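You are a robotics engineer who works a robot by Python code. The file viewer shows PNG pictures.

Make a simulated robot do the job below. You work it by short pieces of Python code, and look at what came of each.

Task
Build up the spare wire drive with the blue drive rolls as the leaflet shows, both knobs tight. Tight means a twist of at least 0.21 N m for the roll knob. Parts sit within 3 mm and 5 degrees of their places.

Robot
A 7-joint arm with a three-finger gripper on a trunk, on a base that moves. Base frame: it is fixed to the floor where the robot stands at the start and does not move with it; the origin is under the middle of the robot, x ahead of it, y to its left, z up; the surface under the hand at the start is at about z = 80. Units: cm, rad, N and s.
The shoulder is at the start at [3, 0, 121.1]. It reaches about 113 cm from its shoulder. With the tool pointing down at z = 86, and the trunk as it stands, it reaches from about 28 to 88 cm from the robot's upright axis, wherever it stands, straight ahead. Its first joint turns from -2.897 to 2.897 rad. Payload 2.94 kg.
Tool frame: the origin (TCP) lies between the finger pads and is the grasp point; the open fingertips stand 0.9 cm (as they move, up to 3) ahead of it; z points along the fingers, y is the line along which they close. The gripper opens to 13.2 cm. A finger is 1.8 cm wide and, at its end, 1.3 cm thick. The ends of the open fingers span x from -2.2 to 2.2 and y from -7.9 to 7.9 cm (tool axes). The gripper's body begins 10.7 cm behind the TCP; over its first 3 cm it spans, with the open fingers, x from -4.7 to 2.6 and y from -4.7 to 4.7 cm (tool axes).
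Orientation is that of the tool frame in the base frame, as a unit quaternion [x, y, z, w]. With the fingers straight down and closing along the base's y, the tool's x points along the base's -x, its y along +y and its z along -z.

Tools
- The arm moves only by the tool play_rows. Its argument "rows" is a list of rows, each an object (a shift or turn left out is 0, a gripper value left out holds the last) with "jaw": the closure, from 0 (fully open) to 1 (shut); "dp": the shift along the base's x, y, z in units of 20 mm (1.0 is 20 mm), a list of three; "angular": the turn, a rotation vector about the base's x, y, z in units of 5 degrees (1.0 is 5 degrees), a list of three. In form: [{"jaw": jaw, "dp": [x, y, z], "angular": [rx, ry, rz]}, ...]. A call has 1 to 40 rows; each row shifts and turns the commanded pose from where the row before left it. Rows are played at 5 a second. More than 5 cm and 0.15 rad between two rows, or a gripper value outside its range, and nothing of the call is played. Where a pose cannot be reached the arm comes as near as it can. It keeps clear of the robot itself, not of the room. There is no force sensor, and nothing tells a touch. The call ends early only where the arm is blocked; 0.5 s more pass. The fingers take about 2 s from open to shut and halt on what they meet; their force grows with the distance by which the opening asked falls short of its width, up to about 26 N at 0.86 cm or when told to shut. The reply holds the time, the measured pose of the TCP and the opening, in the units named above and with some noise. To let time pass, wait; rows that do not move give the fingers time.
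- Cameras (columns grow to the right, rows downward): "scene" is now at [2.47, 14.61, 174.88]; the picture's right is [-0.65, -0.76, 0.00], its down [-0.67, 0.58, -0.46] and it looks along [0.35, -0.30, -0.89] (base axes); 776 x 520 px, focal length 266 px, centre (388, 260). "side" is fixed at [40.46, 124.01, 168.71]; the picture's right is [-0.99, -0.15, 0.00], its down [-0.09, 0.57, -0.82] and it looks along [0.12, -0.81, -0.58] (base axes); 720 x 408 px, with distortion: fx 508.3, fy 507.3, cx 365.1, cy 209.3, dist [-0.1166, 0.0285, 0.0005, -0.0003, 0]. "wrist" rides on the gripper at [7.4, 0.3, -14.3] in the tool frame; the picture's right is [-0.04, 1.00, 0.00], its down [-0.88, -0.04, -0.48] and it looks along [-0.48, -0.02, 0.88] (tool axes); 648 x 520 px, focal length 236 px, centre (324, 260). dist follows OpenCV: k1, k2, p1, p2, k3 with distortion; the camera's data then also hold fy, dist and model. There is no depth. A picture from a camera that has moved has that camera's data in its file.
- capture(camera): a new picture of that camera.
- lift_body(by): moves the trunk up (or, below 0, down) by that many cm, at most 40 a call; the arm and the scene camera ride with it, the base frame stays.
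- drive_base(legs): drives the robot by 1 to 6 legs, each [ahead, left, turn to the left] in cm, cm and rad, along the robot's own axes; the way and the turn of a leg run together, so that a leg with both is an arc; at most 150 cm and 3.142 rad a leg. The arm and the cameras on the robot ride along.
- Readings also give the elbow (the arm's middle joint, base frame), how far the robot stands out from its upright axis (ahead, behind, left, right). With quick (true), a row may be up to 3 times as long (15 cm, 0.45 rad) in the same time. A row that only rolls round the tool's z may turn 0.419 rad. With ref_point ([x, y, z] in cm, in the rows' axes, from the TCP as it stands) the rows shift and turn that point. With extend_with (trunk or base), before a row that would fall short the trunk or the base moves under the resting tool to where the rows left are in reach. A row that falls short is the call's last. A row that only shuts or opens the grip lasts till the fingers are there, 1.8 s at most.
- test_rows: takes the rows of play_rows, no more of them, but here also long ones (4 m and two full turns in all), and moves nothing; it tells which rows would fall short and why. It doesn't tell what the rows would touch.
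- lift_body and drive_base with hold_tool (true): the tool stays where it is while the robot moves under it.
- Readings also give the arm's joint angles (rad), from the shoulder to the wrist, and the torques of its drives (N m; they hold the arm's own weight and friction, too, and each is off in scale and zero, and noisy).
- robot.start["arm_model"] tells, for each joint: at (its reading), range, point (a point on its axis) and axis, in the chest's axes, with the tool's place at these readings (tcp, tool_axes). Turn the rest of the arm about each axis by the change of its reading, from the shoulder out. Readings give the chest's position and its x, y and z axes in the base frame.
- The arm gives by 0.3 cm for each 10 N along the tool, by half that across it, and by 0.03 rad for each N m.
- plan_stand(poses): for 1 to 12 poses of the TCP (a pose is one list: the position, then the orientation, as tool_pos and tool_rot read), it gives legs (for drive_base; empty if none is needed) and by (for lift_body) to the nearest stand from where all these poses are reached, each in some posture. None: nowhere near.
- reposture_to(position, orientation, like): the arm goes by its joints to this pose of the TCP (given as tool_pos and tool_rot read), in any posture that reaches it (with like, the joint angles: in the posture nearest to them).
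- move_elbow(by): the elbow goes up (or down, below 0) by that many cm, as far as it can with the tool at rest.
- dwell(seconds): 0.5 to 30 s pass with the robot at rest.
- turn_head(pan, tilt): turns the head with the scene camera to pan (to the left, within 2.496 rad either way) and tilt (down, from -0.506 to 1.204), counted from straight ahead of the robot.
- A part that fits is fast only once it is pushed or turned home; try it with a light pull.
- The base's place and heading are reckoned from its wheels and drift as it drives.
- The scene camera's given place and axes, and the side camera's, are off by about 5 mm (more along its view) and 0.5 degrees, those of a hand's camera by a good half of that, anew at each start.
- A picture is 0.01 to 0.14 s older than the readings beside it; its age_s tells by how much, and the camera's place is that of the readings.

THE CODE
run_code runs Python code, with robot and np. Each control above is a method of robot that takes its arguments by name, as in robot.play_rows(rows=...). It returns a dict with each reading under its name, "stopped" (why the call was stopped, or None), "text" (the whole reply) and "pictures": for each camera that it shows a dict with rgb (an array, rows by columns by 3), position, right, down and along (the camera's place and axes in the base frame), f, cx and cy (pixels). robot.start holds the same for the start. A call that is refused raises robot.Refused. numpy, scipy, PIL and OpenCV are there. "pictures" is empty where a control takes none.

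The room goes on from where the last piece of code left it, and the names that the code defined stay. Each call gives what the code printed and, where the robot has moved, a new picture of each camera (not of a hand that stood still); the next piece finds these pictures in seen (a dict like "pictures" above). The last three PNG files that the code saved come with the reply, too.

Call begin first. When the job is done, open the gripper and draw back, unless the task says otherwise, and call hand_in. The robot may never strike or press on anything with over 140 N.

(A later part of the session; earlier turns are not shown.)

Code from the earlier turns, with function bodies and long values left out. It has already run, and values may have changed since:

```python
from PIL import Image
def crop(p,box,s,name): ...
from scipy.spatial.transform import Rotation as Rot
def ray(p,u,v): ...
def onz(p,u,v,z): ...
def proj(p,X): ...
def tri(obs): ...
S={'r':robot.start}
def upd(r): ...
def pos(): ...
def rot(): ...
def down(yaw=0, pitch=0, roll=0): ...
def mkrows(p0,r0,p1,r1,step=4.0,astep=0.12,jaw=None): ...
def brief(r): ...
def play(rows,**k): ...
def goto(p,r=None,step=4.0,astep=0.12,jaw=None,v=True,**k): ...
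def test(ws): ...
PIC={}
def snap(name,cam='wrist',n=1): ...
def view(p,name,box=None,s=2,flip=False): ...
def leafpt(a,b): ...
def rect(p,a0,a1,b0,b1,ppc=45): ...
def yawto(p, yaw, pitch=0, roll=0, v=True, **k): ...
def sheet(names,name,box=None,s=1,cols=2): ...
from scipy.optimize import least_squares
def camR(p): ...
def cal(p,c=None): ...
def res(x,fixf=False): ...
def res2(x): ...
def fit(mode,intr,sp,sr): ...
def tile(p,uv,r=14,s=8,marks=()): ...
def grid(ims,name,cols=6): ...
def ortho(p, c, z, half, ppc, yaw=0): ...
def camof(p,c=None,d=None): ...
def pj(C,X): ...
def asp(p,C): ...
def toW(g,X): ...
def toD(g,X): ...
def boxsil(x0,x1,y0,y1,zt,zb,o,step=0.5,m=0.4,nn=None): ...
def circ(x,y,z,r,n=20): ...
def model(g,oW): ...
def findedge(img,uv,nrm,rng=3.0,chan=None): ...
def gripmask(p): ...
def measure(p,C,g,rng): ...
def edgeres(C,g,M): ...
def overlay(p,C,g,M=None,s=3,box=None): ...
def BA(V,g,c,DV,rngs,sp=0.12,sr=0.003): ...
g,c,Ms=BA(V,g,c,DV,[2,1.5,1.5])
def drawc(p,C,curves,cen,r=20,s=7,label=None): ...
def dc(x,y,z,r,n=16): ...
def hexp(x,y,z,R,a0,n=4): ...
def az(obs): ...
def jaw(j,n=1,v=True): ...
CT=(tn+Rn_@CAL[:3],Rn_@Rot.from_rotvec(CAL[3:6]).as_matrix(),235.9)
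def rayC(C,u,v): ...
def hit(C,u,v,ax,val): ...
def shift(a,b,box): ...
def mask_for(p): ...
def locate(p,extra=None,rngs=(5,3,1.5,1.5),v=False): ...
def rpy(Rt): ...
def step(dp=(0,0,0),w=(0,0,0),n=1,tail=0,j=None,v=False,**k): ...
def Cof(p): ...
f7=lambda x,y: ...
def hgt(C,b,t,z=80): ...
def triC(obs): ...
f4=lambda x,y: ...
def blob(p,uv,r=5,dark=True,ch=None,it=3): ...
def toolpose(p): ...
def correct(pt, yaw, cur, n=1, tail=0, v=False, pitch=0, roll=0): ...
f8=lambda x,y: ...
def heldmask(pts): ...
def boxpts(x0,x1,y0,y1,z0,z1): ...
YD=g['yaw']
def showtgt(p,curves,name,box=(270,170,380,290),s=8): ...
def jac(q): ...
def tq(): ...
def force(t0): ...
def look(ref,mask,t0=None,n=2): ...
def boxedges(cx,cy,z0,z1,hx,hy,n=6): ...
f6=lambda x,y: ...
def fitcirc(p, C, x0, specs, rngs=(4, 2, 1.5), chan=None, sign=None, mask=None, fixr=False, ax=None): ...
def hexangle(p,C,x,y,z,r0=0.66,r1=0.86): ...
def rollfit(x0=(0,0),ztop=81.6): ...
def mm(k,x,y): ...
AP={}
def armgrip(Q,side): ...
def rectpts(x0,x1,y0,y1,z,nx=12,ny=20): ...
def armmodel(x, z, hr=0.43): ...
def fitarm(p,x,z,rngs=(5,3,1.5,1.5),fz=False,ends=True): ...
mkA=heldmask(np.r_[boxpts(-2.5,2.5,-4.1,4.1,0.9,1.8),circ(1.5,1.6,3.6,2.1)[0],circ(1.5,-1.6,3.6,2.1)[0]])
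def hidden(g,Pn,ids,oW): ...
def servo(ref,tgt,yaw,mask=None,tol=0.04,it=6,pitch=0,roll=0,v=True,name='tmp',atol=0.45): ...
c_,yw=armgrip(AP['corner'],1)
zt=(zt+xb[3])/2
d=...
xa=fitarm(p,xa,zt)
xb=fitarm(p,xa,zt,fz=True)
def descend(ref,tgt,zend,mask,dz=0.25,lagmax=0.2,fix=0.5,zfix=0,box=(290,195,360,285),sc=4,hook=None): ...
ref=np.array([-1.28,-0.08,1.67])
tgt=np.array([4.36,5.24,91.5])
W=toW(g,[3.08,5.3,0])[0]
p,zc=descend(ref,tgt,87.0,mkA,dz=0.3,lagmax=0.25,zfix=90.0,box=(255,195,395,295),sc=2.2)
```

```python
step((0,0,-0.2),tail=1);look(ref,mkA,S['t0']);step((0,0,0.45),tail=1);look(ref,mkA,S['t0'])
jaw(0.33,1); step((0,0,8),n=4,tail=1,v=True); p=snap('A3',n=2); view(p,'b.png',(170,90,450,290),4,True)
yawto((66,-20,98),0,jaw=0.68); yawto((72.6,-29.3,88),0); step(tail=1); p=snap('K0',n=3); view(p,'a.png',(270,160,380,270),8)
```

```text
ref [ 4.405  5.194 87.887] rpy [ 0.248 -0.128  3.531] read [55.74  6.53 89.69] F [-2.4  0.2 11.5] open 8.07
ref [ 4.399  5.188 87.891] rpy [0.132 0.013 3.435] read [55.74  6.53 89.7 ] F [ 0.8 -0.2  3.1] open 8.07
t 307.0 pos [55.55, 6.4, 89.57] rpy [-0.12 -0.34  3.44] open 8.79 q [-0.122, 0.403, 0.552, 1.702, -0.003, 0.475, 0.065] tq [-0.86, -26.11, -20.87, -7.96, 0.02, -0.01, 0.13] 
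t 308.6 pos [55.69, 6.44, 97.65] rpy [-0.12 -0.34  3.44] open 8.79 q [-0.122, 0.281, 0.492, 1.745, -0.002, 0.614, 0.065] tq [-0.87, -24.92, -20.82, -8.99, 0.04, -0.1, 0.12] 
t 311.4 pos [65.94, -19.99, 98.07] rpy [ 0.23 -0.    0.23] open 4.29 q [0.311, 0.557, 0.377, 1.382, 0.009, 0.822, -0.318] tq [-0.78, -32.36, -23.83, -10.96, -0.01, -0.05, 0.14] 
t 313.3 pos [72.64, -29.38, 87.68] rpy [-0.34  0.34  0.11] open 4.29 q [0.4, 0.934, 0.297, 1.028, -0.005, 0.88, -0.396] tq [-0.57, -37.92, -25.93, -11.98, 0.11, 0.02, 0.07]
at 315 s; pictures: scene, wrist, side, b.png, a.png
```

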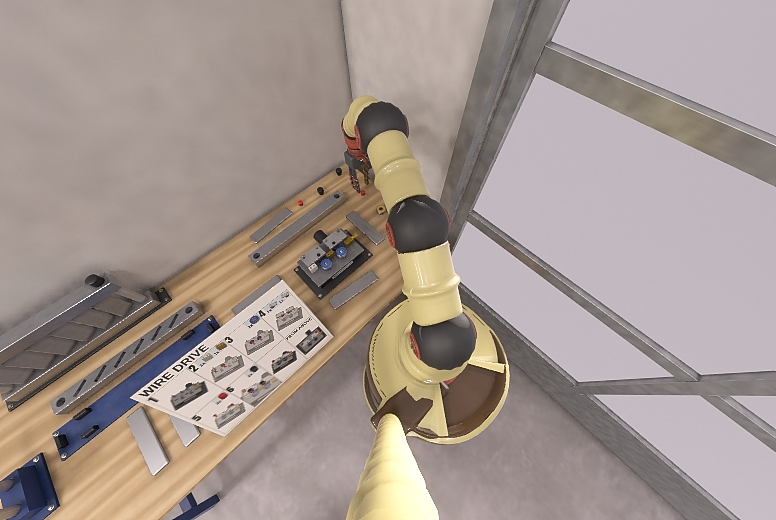

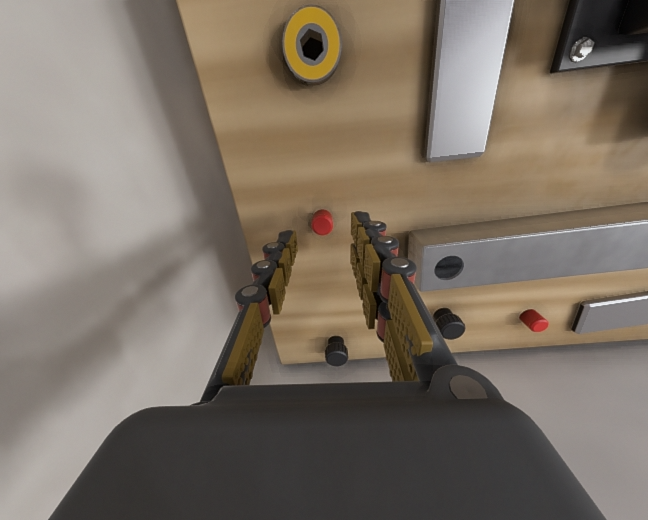

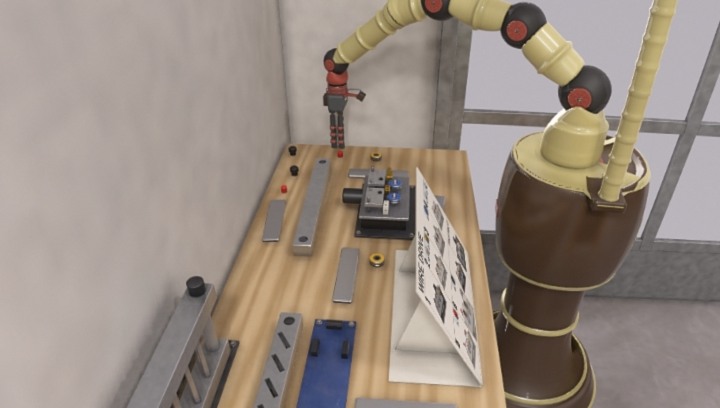

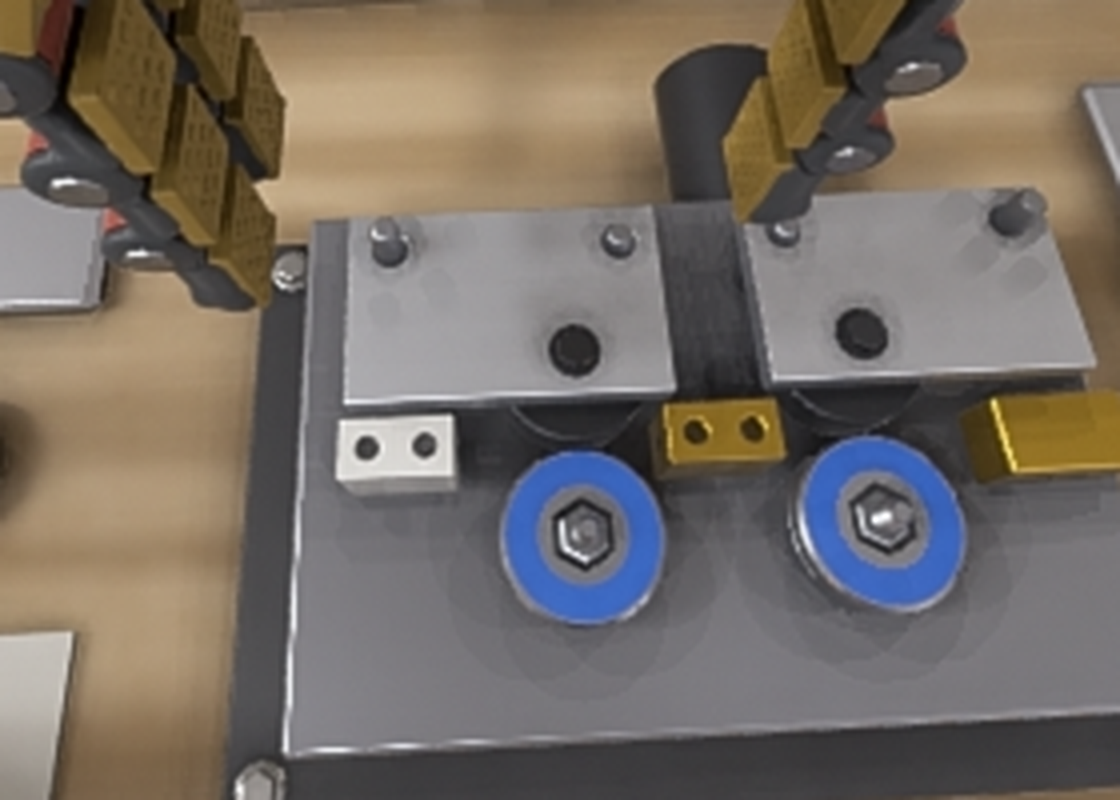

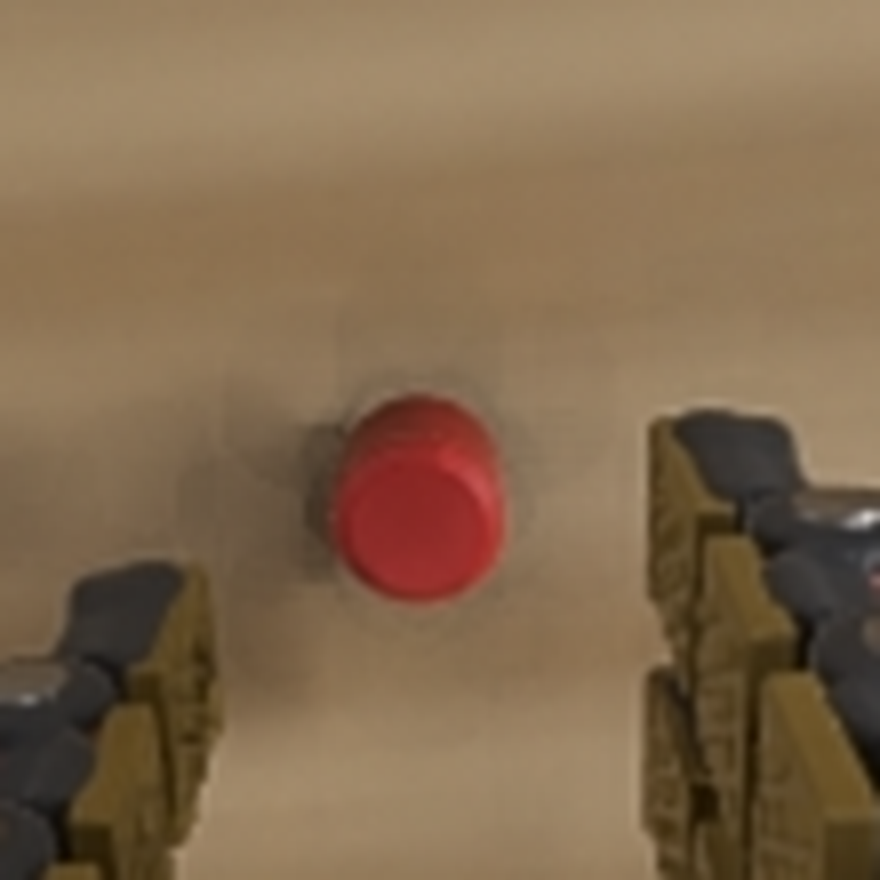

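```python
def support(C,circs,dirs):
    uv=np.concatenate([pj(C,c_) for c_ in circs]);d=uv@dirs.T;return d.max(0),uv[d.argmax(0)]
DIRS=np.c_[np.cos(np.arange(40)*np.pi/20),np.sin(np.arange(40)*np.pi/20)]
def fitsil(p,C,shape,x0,chan,rngs=(6,3,1.5,1.5),prior=None,sel=None):
    im=(p['rgb'].astype(np.float32)@np.array(chan,np.float32))[...,None];x=np.array(x0,float)
    for rng in rngs:
        h,uv=support(C,shape(x),DIRS);off,mx=findedge(im,uv,DIRS,rng,-1);ok=mx>0.3*np.percentile(mx,70)
        if sel is not None: ok&=sel
        tg=h+off
        r=least_squares(lambda y:np.r_[(support(C,shape(y),DIRS)[0]-tg)[ok],(y-x0)*(0.01 if prior is None else np.array(prior))],x,loss='cauchy',f_scale=0.4);x=r.x
    return x,round(float(np.median(np.abs(r.fun))),3)
RED=(1,-1.3,0.3)
capW=lambda x:[circ(x[0],x[1],80,x[2],72)[0],circ(x[0],x[1],80+x[3]-0.2,x[2],72)[0],circ(x[0],x[1],80+x[3],x[2]-0.2,72)[0]]
for k in('K0','R5','R6'):
    p=PIC[k];print(k,fitsil(p,Cof(p),capW,(72.45,-29.4,0.95,2.1),RED))
p=PIC['K0'];xc,_=fitsil(p,Cof(p),capW,(72.45,-29.4,0.95,2.1),RED)
correct((xc[0],xc[1],85.6),0,toolpose(p),n=2,tail=1,v=True);jaw(0.72,1,v=False)
def capT(zb,h=2.0,r=0.9): return lambda x:[circ(x[0],x[1],zb,x[2],72)[0],circ(x[0],x[1],zb-x[3]+0.2,x[2],72)[0],circ(x[0],x[1],zb-x[3],x[2]-0.2,72)[0]]
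p=snap('K1',n=3);zb=toolpose(p)[0][2]-80;xt,m=fitsil(p,CT,capT(zb),(0,0,xc[2],xc[3]),RED);print(zb,xt,m)
showtgt(p,[(CT,np.concatenate(capT(zb)(xt))[::3],'lime')],'a.png',(280,180,370,280),8)
```

```text
K0 (array([ 72.559, -29.382,   0.941,   1.983]), 0.069)
R5 (array([ 72.646, -29.43 ,   1.005,   0.777]), 0.037)
R6 (array([ 72.5  , -29.445,   0.99 ,   1.427]), 0.038)
t 315.4 pos [72.56, -29.44, 85.72] rpy [-0.11 -0.23  0.  ] open 4.29 q [0.401, 0.953, 0.311, 1.025, 0.003, 0.843, -0.403] tq [-1.08, -38.71, -25.45, -11.3, -0.03, -0.09, 0.15] 
5.642636706665954 [ 0.022 -0.07   0.954  1.983] 0.033
at 316 s; pictures: scene, wrist, side, a.png
```

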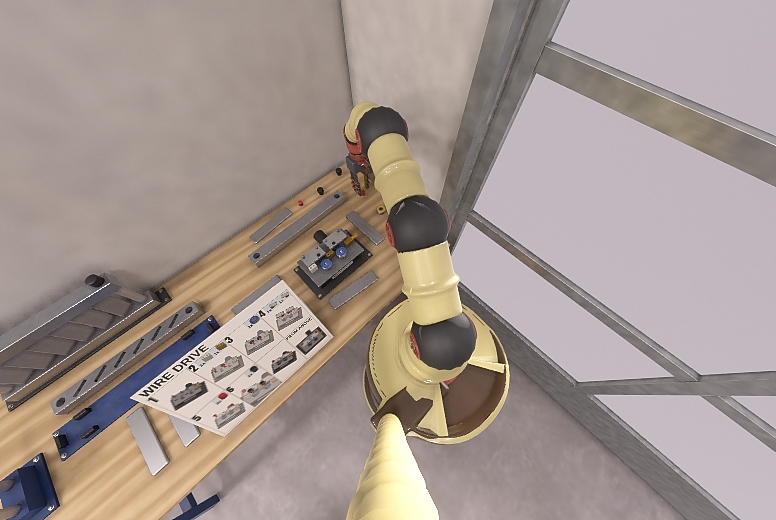

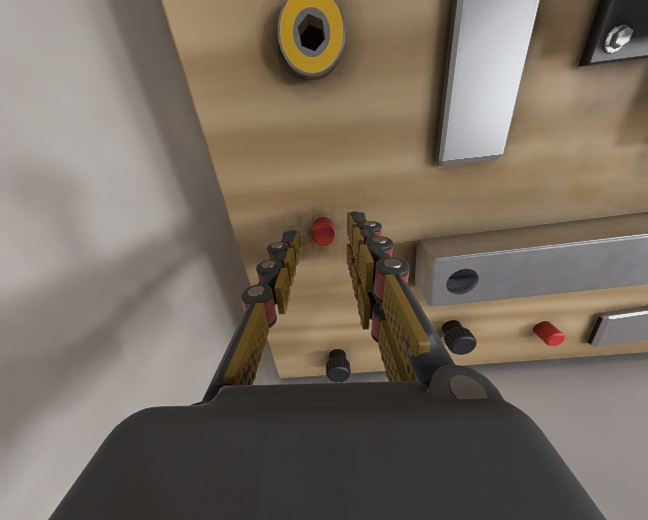

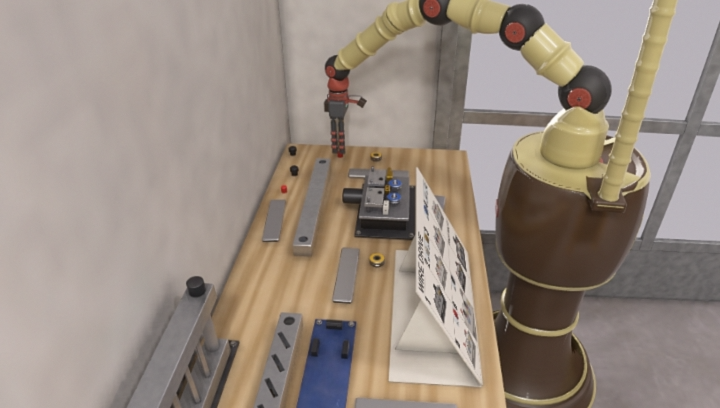

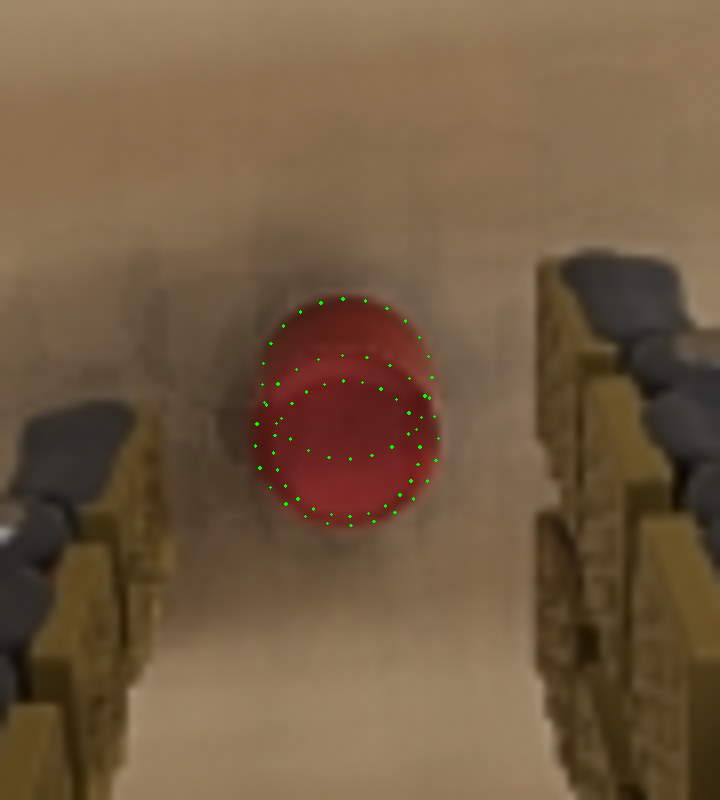

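```python
d=rot().apply([xt[0],xt[1],0]); step((d[0],d[1],83.5-toolpose(p)[0][2]),n=3,tail=1,v=True)
p=snap('K2',n=3);zb=toolpose(p)[0][2]-80;xt,m=fitsil(p,CT,capT(zb),(0,0,0.95,2.0),RED);print(zb,xt,m)
if np.hypot(*xt[:2])>0.1:
    d=rot().apply([xt[0],xt[1],0])*0.8; step((d[0],d[1],0),tail=1)
jaw(0.8,0,v=False);jaw(0.86,0);jaw(1.0,2);zb=(zb+pos()[2]-80)/2
step((0,0,3),n=3,tail=1,v=True)
p=snap('K3',n=3);xt,m=fitsil(p,CT,capT(zb),(0,0,0.95,2.0),RED);print(zb,xt,m)
grid([showtgt(PIC['K2'],[],None,(285,190,365,280),8),showtgt(p,[(CT,np.concatenate(capT(zb)(xt))[::3],'lime')],None,(285,190,365,280),8)],'a.png',2)
```

```text
t 317.4 pos [72.29, -29.47, 83.48] rpy [ 0.   -0.11  0.  ] open 3.67 q [0.403, 0.984, 0.316, 1.009, 0.003, 0.826, -0.408] tq [-0.89, -38.96, -25.22, -11.06, 0.09, -0.06, 0.11] 
3.4410992134182123 [-0.113  0.067  0.946  2.003] 0.029
t 319.5 pos [72.6, -29.48, 83.33] rpy [0.23 0.   0.  ] open 1.87 q [0.401, 0.991, 0.312, 1.002, 0.005, 0.833, -0.407] tq [-0.76, -38.66, -25.55, -11.24, 0.05, 0.02, 0.11] 
t 320.9 pos [72.55, -29.5, 83.49] rpy [-0.   -0.11  0.11] open 1.87 q [0.401, 0.988, 0.314, 1.004, 0.002, 0.824, -0.405] tq [-0.66, -38.76, -25.47, -11.22, 0.04, 0.03, 0.1] 
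t 321.9 pos [72.48, -29.59, 86.46] rpy [-0.   -0.11  0.11] open 1.87 q [0.403, 0.942, 0.309, 1.026, 0.002, 0.855, -0.405] tq [-0.71, -37.81, -25.63, -11.86, -0.01, -0.03, 0.14] 
3.4655496067091036 [0.049 0.022 0.915 2.029] 0.092
at 322 s; pictures: scene, wrist, side, a.png
```

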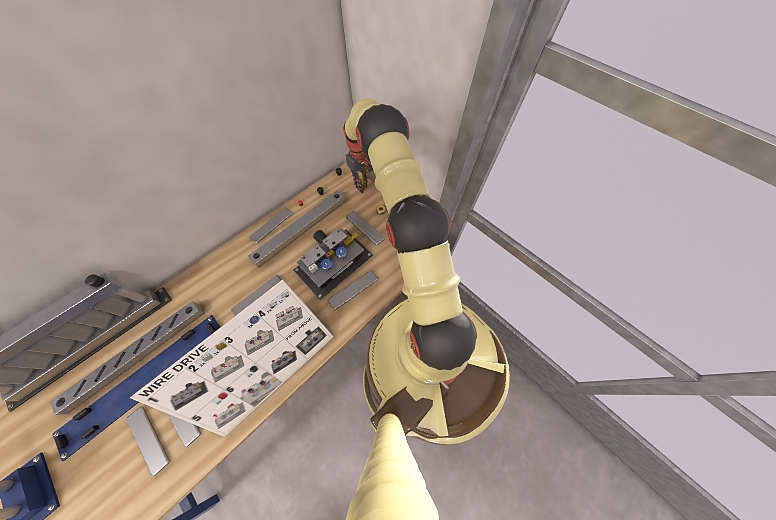

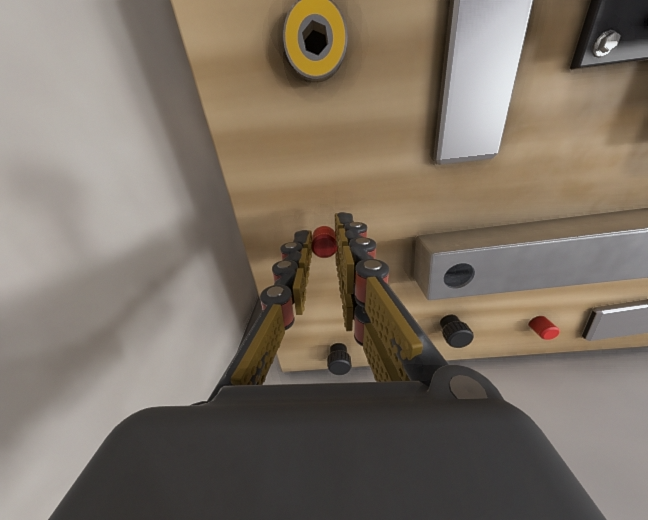

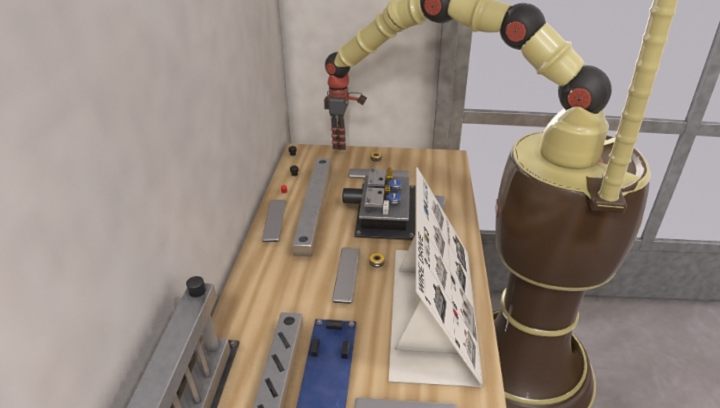

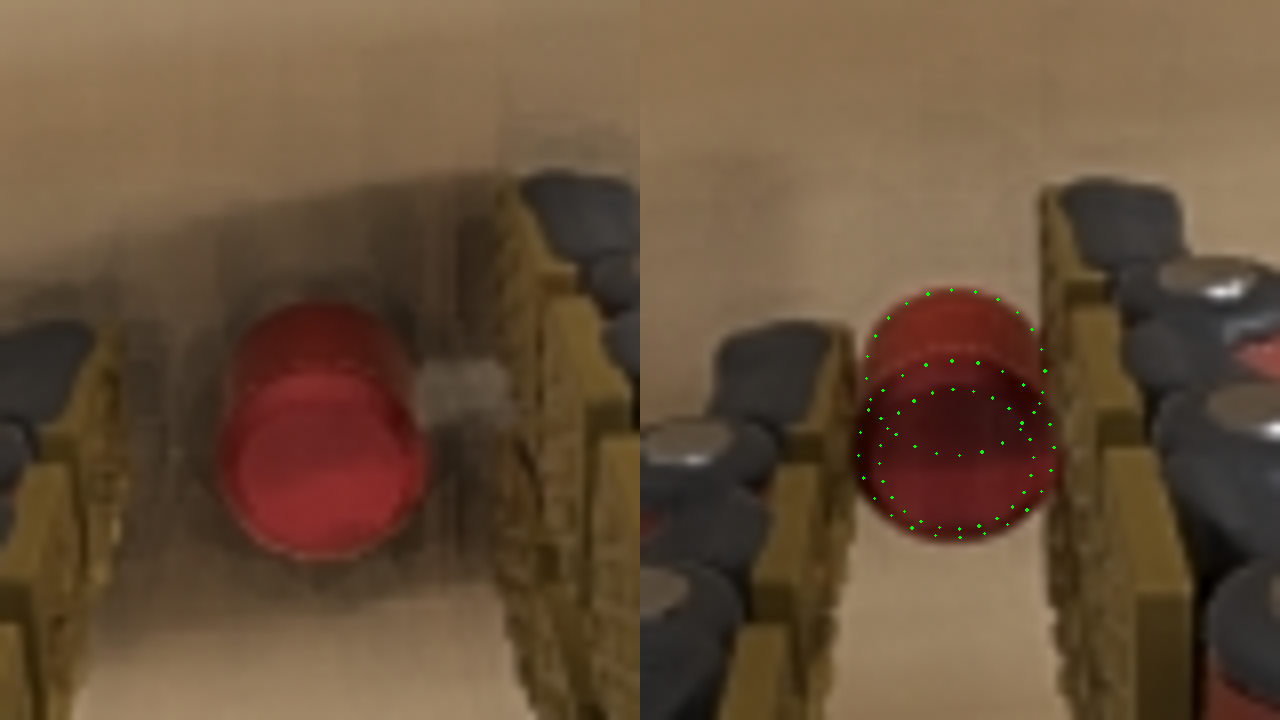

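```python
step((-2,0,10),n=4)
ref=np.array([0.04,0.03,3.46]);tgt=np.array([4.39,-8.22,94.0]);W=toW(g,tgt)[0]
mkC=heldmask(np.r_[circ(0,0,1.4,1.1)[0],circ(0,0,3.5,1.1)[0]]);DROP={2,3,4,5}
yawto((W[0],W[1],98),YD)
p=servo(ref,tgt,YD,mkC,tol=0.15,it=3)
p=snap('K4',n=4);locate(p,mkC,v=True)
showtgt(p,[(p['C'],dc(4.39,y,z,.33,12),'lime') for y,z in((-2.19,89.05),(-8.22,90.05),(-8.22,88.75))],'a.png',(290,185,400,265),11)
overlay(p,p['C'],g,p['M'],s=2.5,box=(230,50,600,330)).save('b.png')
```

```text
t 325.2 pos [58.15, -6.74, 98.11] rpy [0.24 0.34 2.98] open 1.87 q [0.124, 0.325, 0.499, 1.653, 0.005, 0.667, -0.18] tq [-0.66, -26.91, -21.99, -9.38, 0.12, -0.02, 0.1] 
 err [0.106 0.299 0.627] ang [ 0.11   0.124 -0.558] n 186
 err [ 0.033 -0.13   0.022] ang [-0.136 -0.236 -0.072] n 175
loc n 175 med 0.15 d [-0.088  0.073  0.087] [-0.02  -0.284  0.019]
at 327 s; pictures: scene, wrist, side, a.png, b.png
```

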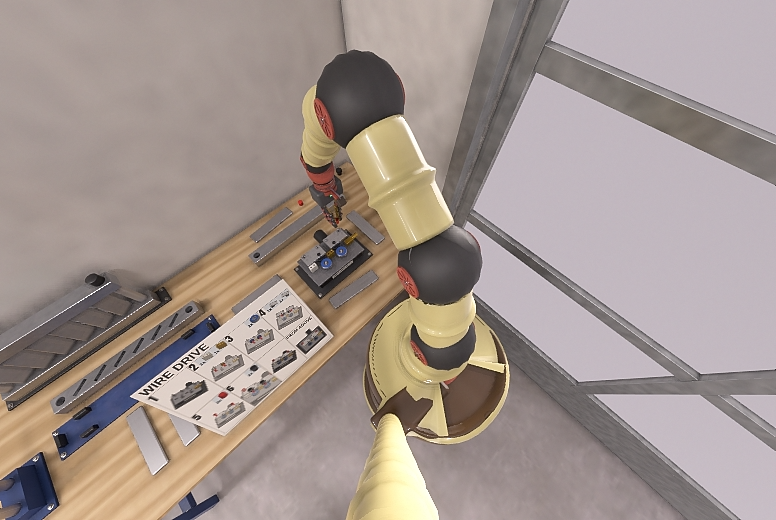

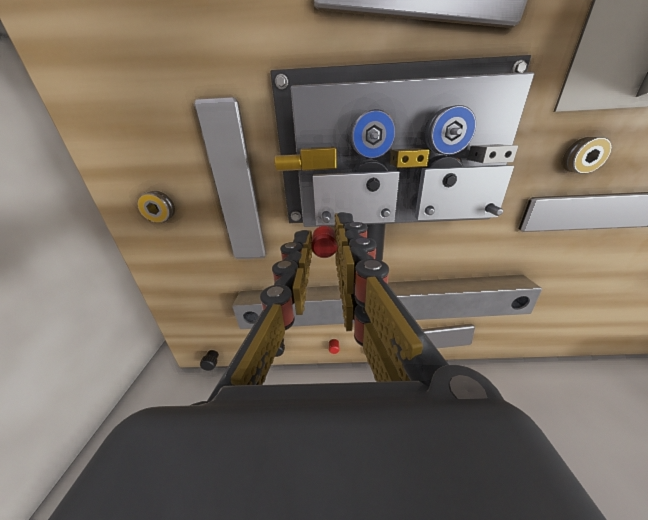

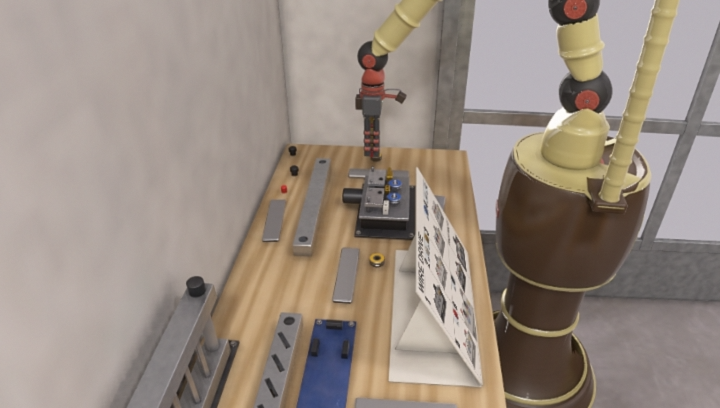

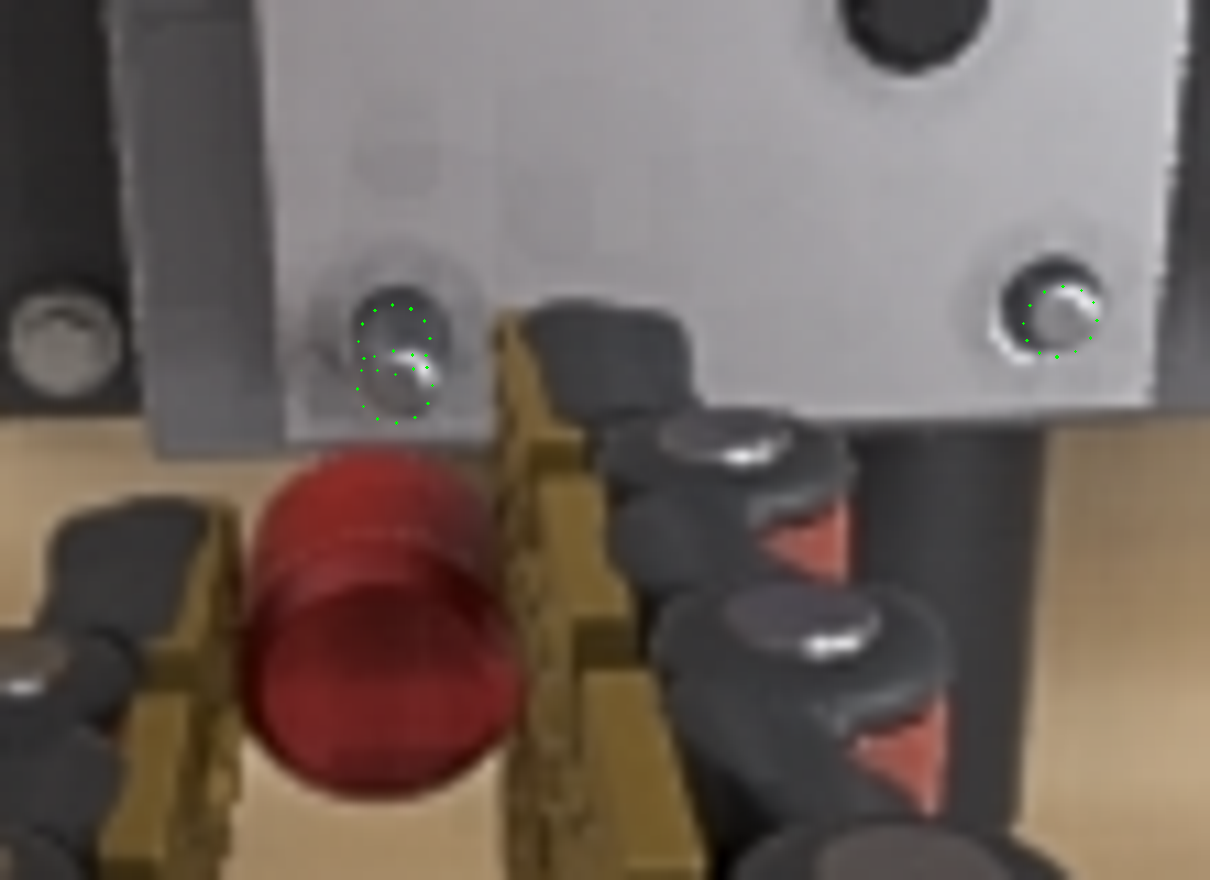

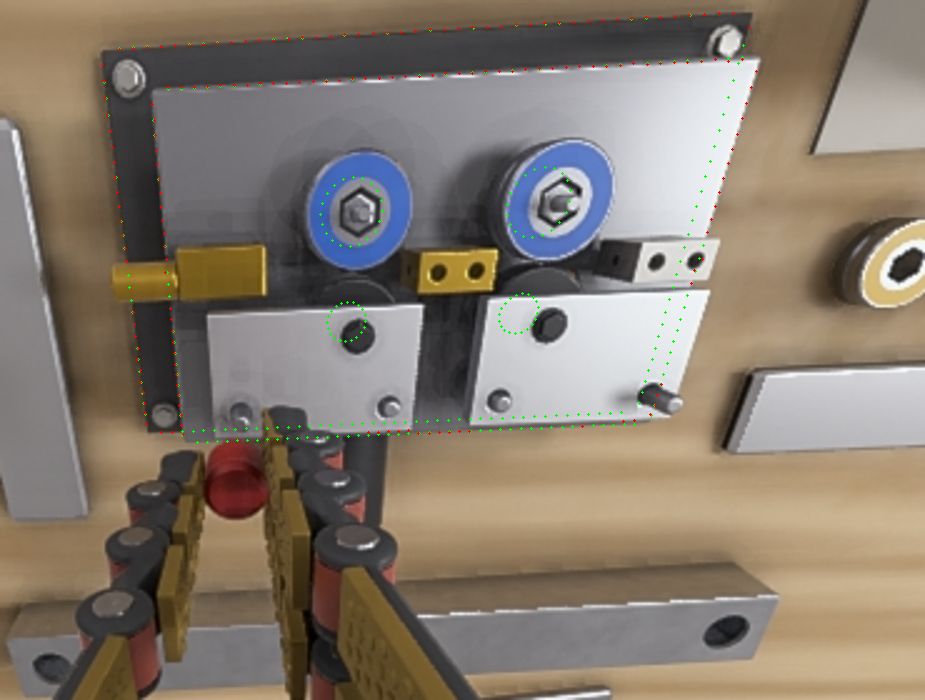

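```python
tgt=np.array([4.35,-8.18,90.6])
p=servo(ref,tgt,YD,mkC,tol=0.04,it=7)
def caphook(p):
    x,m=fitsil(p,CT,capT(ref[2]),(0.04,0.02,0.93,2.03),RED,prior=(0.01,0.01,30,30),rngs=(4,1.5));return 'cap %s'%x[:2]
p,zc=descend(ref,tgt,88.2,mkC,dz=0.2,lagmax=0.3,zfix=90.2,box=(290,195,360,275),hook=caphook)
```

```text
err [ 0.075 -0.171  3.418] ang [-0.139 -0.224 -0.074] n 176
 err [ 0.017 -0.22  -0.042] ang [-0.201 -0.467 -0.072] n 180
 err [-0.065 -0.016  0.007] ang [ 0.146 -0.037 -0.04 ] n 181
 err [-0.048 -0.073 -0.087] ang [ 0.179 -0.041 -0.065] n 180
 err [-0.018  0.018 -0.025] ang [ 0.127 -0.081 -0.084] n 181
cmd 90.38 z 90.32 lag -0.06 xy [-0.026 -0.003] rpy [ 0.178 -0.083  3.59 ] F [-0.6  0.3  1.3] open 1.87 cap [0.074 0.015]
cmd 90.18 z 90.12 lag -0.05 xy [-0.027 -0.019] rpy [ 0.152 -0.062  3.605] F [-0.8  0.4  1.8] open 1.87 cap [0.064 0.011]
cmd 89.98 z 89.91 lag -0.07 xy [-0.091  0.016] rpy [ 0.12  -0.004  3.628] F [-1.8  1.3  0.8] open 1.87 cap [0.067 0.009]
cmd 89.78 z 89.82 lag 0.04 xy [-0.077  0.028] rpy [0.133 0.029 3.617] F [-3.   1.   2.7] open 1.87 cap [0.068 0.007]
cmd 89.58 z 89.64 lag 0.06 xy [-0.07   0.053] rpy [0.071 0.1   3.595] F [-4.2  0.   2.8] open 1.87 cap [0.069 0.016]
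cmd 89.38 z 89.41 lag 0.03 xy [-0.069  0.066] rpy [0.036 0.111 3.61 ] F [-4.4 -0.2  2. ] open 1.87 cap [0.069 0.014]
cmd 89.18 z 89.23 lag 0.05 xy [-0.072  0.054] rpy [0.097 0.1   3.611] F [-4.1 -0.2  1.9] open 1.87 cap [0.07  0.026]
cmd 88.98 z 89.03 lag 0.05 xy [-0.078  0.045] rpy [ 0.063 -0.002  3.646] F [-3.4  1.1  1.9] open 1.87 cap [0.066 0.026]
cmd 88.78 z 88.84 lag 0.06 xy [-0.072  0.066] rpy [-0.009  0.039  3.641] F [-4.7 -0.   3.7] open 1.87 cap [0.062 0.03 ]
cmd 88.58 z 88.81 lag 0.23 xy [-0.076  0.05 ] rpy [ 0.105 -0.101  3.647] F [-5.7 -0.8  7.1] open 1.87 cap [0.064 0.025]
cmd 88.38 z 88.84 lag 0.46 xy [-0.075  0.061] rpy [-0.047 -0.108  3.616] F [-7.1 -0.7 12. ] open 1.87 cap [0.06  0.019]
at 336 s; pictures: scene, wrist, side, d.png
```

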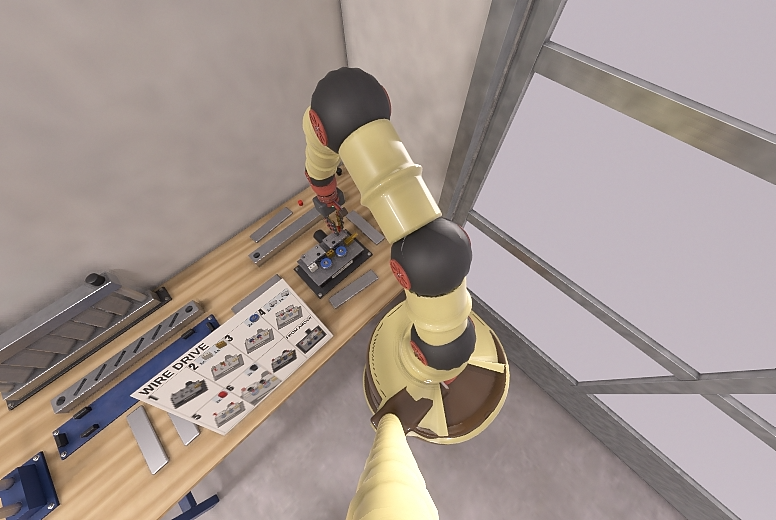

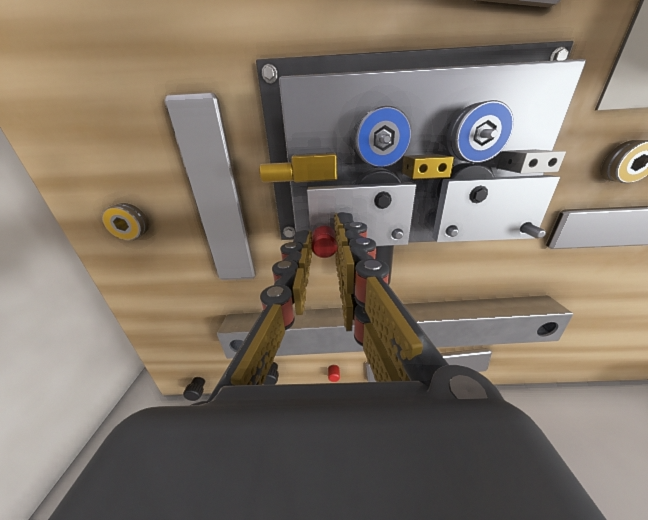

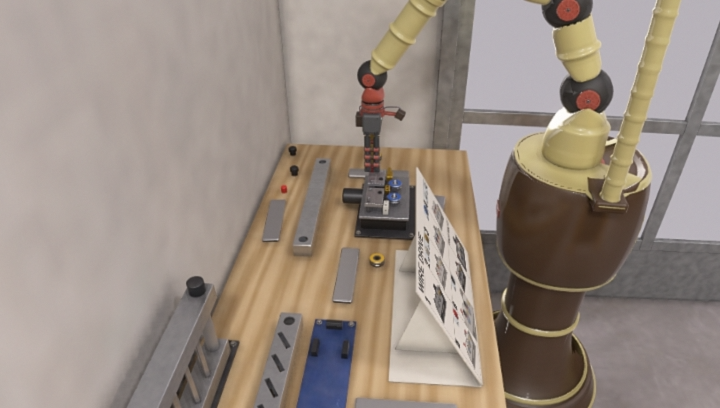

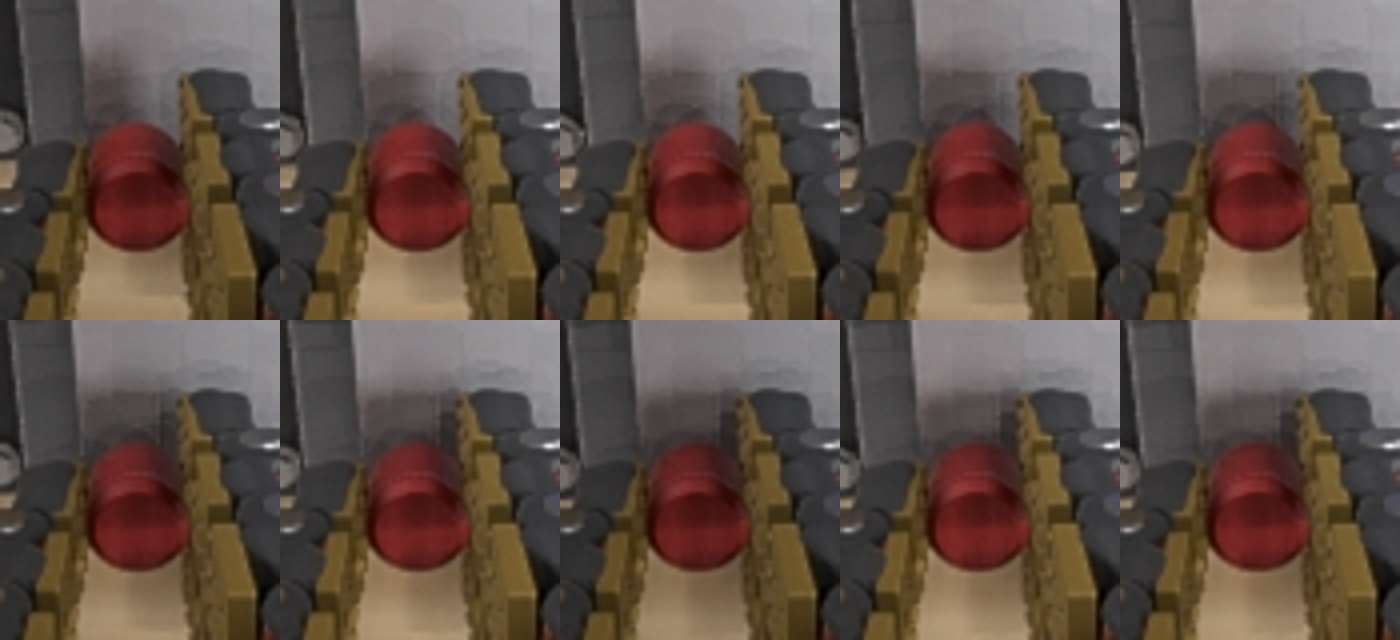

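```python
t0=S['t0']
step((-0.1,0.04,-0.3),tail=2);p=look(ref,mkC,t0);print(caphook(p))
step((0,0,0.7),tail=2);p=look(ref,mkC,t0)
step((0,0,0.25),tail=2);p=look(ref,mkC,t0);print(caphook(p))
step((0,0,-0.8),n=2,tail=2);p=look(ref,mkC,t0)
step((0,0,0.5),tail=2);p=look(ref,mkC,t0);print(caphook(p))
```

```text
ref [ 4.28  -8.118 88.825] rpy [-0.087 -0.099  3.581] read [57.94 -6.84 92.34] F [-8.7 -1.7 19.6] open 1.87
cap [0.064 0.021]
ref [ 4.263 -8.12  88.834] rpy [-0.04  -0.129  3.617] read [57.93 -6.84 92.35] F [-3.  -0.6  4.7] open 1.87
ref [ 4.223 -8.119 88.873] rpy [-0.005  0.002  3.633] read [57.85 -6.8  92.3 ] F [-3.3 -0.4 -1.7] open 1.87
cap [0.078 0.027]
ref [ 4.227 -8.111 88.879] rpy [-0.032 -0.206  3.652] read [57.84 -6.8  92.3 ] F [-5.1 -0.2 15.3] open 1.87
ref [ 4.229 -8.115 88.878] rpy [-0.136 -0.092  3.618] read [57.85 -6.8  92.3 ] F [-4.4 -2.2  6.6] open 1.87
cap [0.08  0.028]
at 339 s; pictures: scene, wrist, side
```

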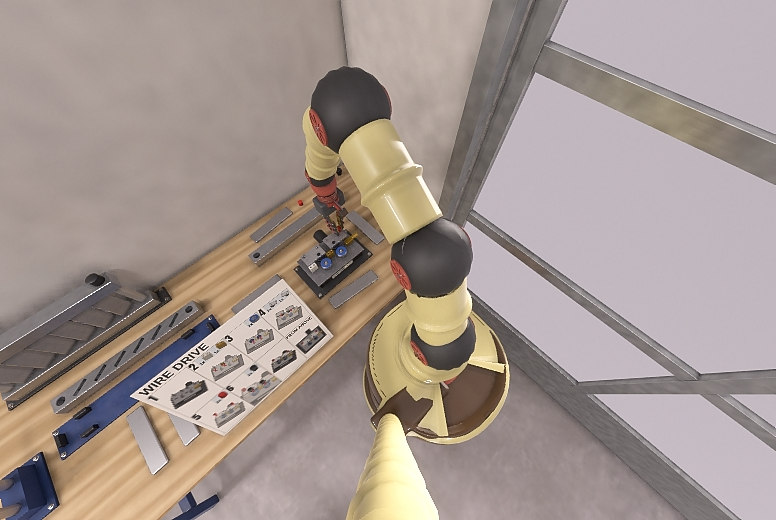

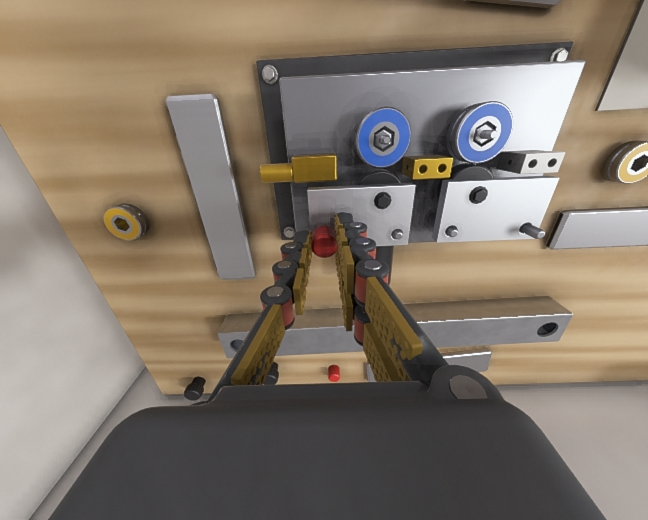

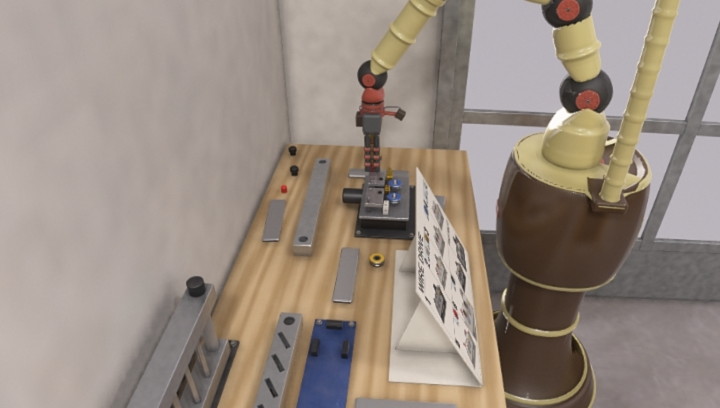

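```python
step((-0.05,0,0.2),tail=1); jaw(0.75,1); step((0,0,6),n=3,tail=1); p=snap('A4',n=2); view(p,'b.png',(250,90,530,290),4,True)
yawto((76,-5,97),0,jaw=0.7); yawto((84.8,-4.9,89),0); step(tail=1); p=snap('K5',n=3)
xc,m=fitsil(p,Cof(p),capW,(85.3,-4.8,0.95,2.0),RED,rngs=(8,4,2,1.5));print(xc,m)
showtgt(p,[(Cof(p),np.concatenate(capW(xc))[::3],'lime')],'a.png',(200,130,420,290),5)
```

```text
t 340.8 pos [57.82, -6.75, 92.31] rpy [-0.1   0.46  3.78] open 3.26 q [0.124, 0.389, 0.545, 1.63, -0.002, 0.581, -0.188] tq [-0.66, -26.35, -21.69, -9.07, 0.11, 0.11, 0.07] 
t 344.1 pos [76.18, -4.95, 96.94] rpy [-0.11 -0.   -0.11] open 4.01 q [0.068, 0.74, 0.321, 1.133, 0.0, 0.942, -0.066] tq [-0.48, -36.89, -25.59, -11.89, 0.06, -0.07, 0.09] 
t 345.9 pos [84.82, -4.81, 88.93] rpy [-0.11 -0.   -0.11] open 4.01 q [0.061, 1.121, 0.19, 0.761, 0.0, 1.061, -0.058] tq [-0.88, -40.82, -26.85, -12.86, -0.04, 0.09, 0.14] 
[85.805 -4.589  0.93   2.005] 0.022
at 347 s; pictures: scene, wrist, side, b.png, a.png
```

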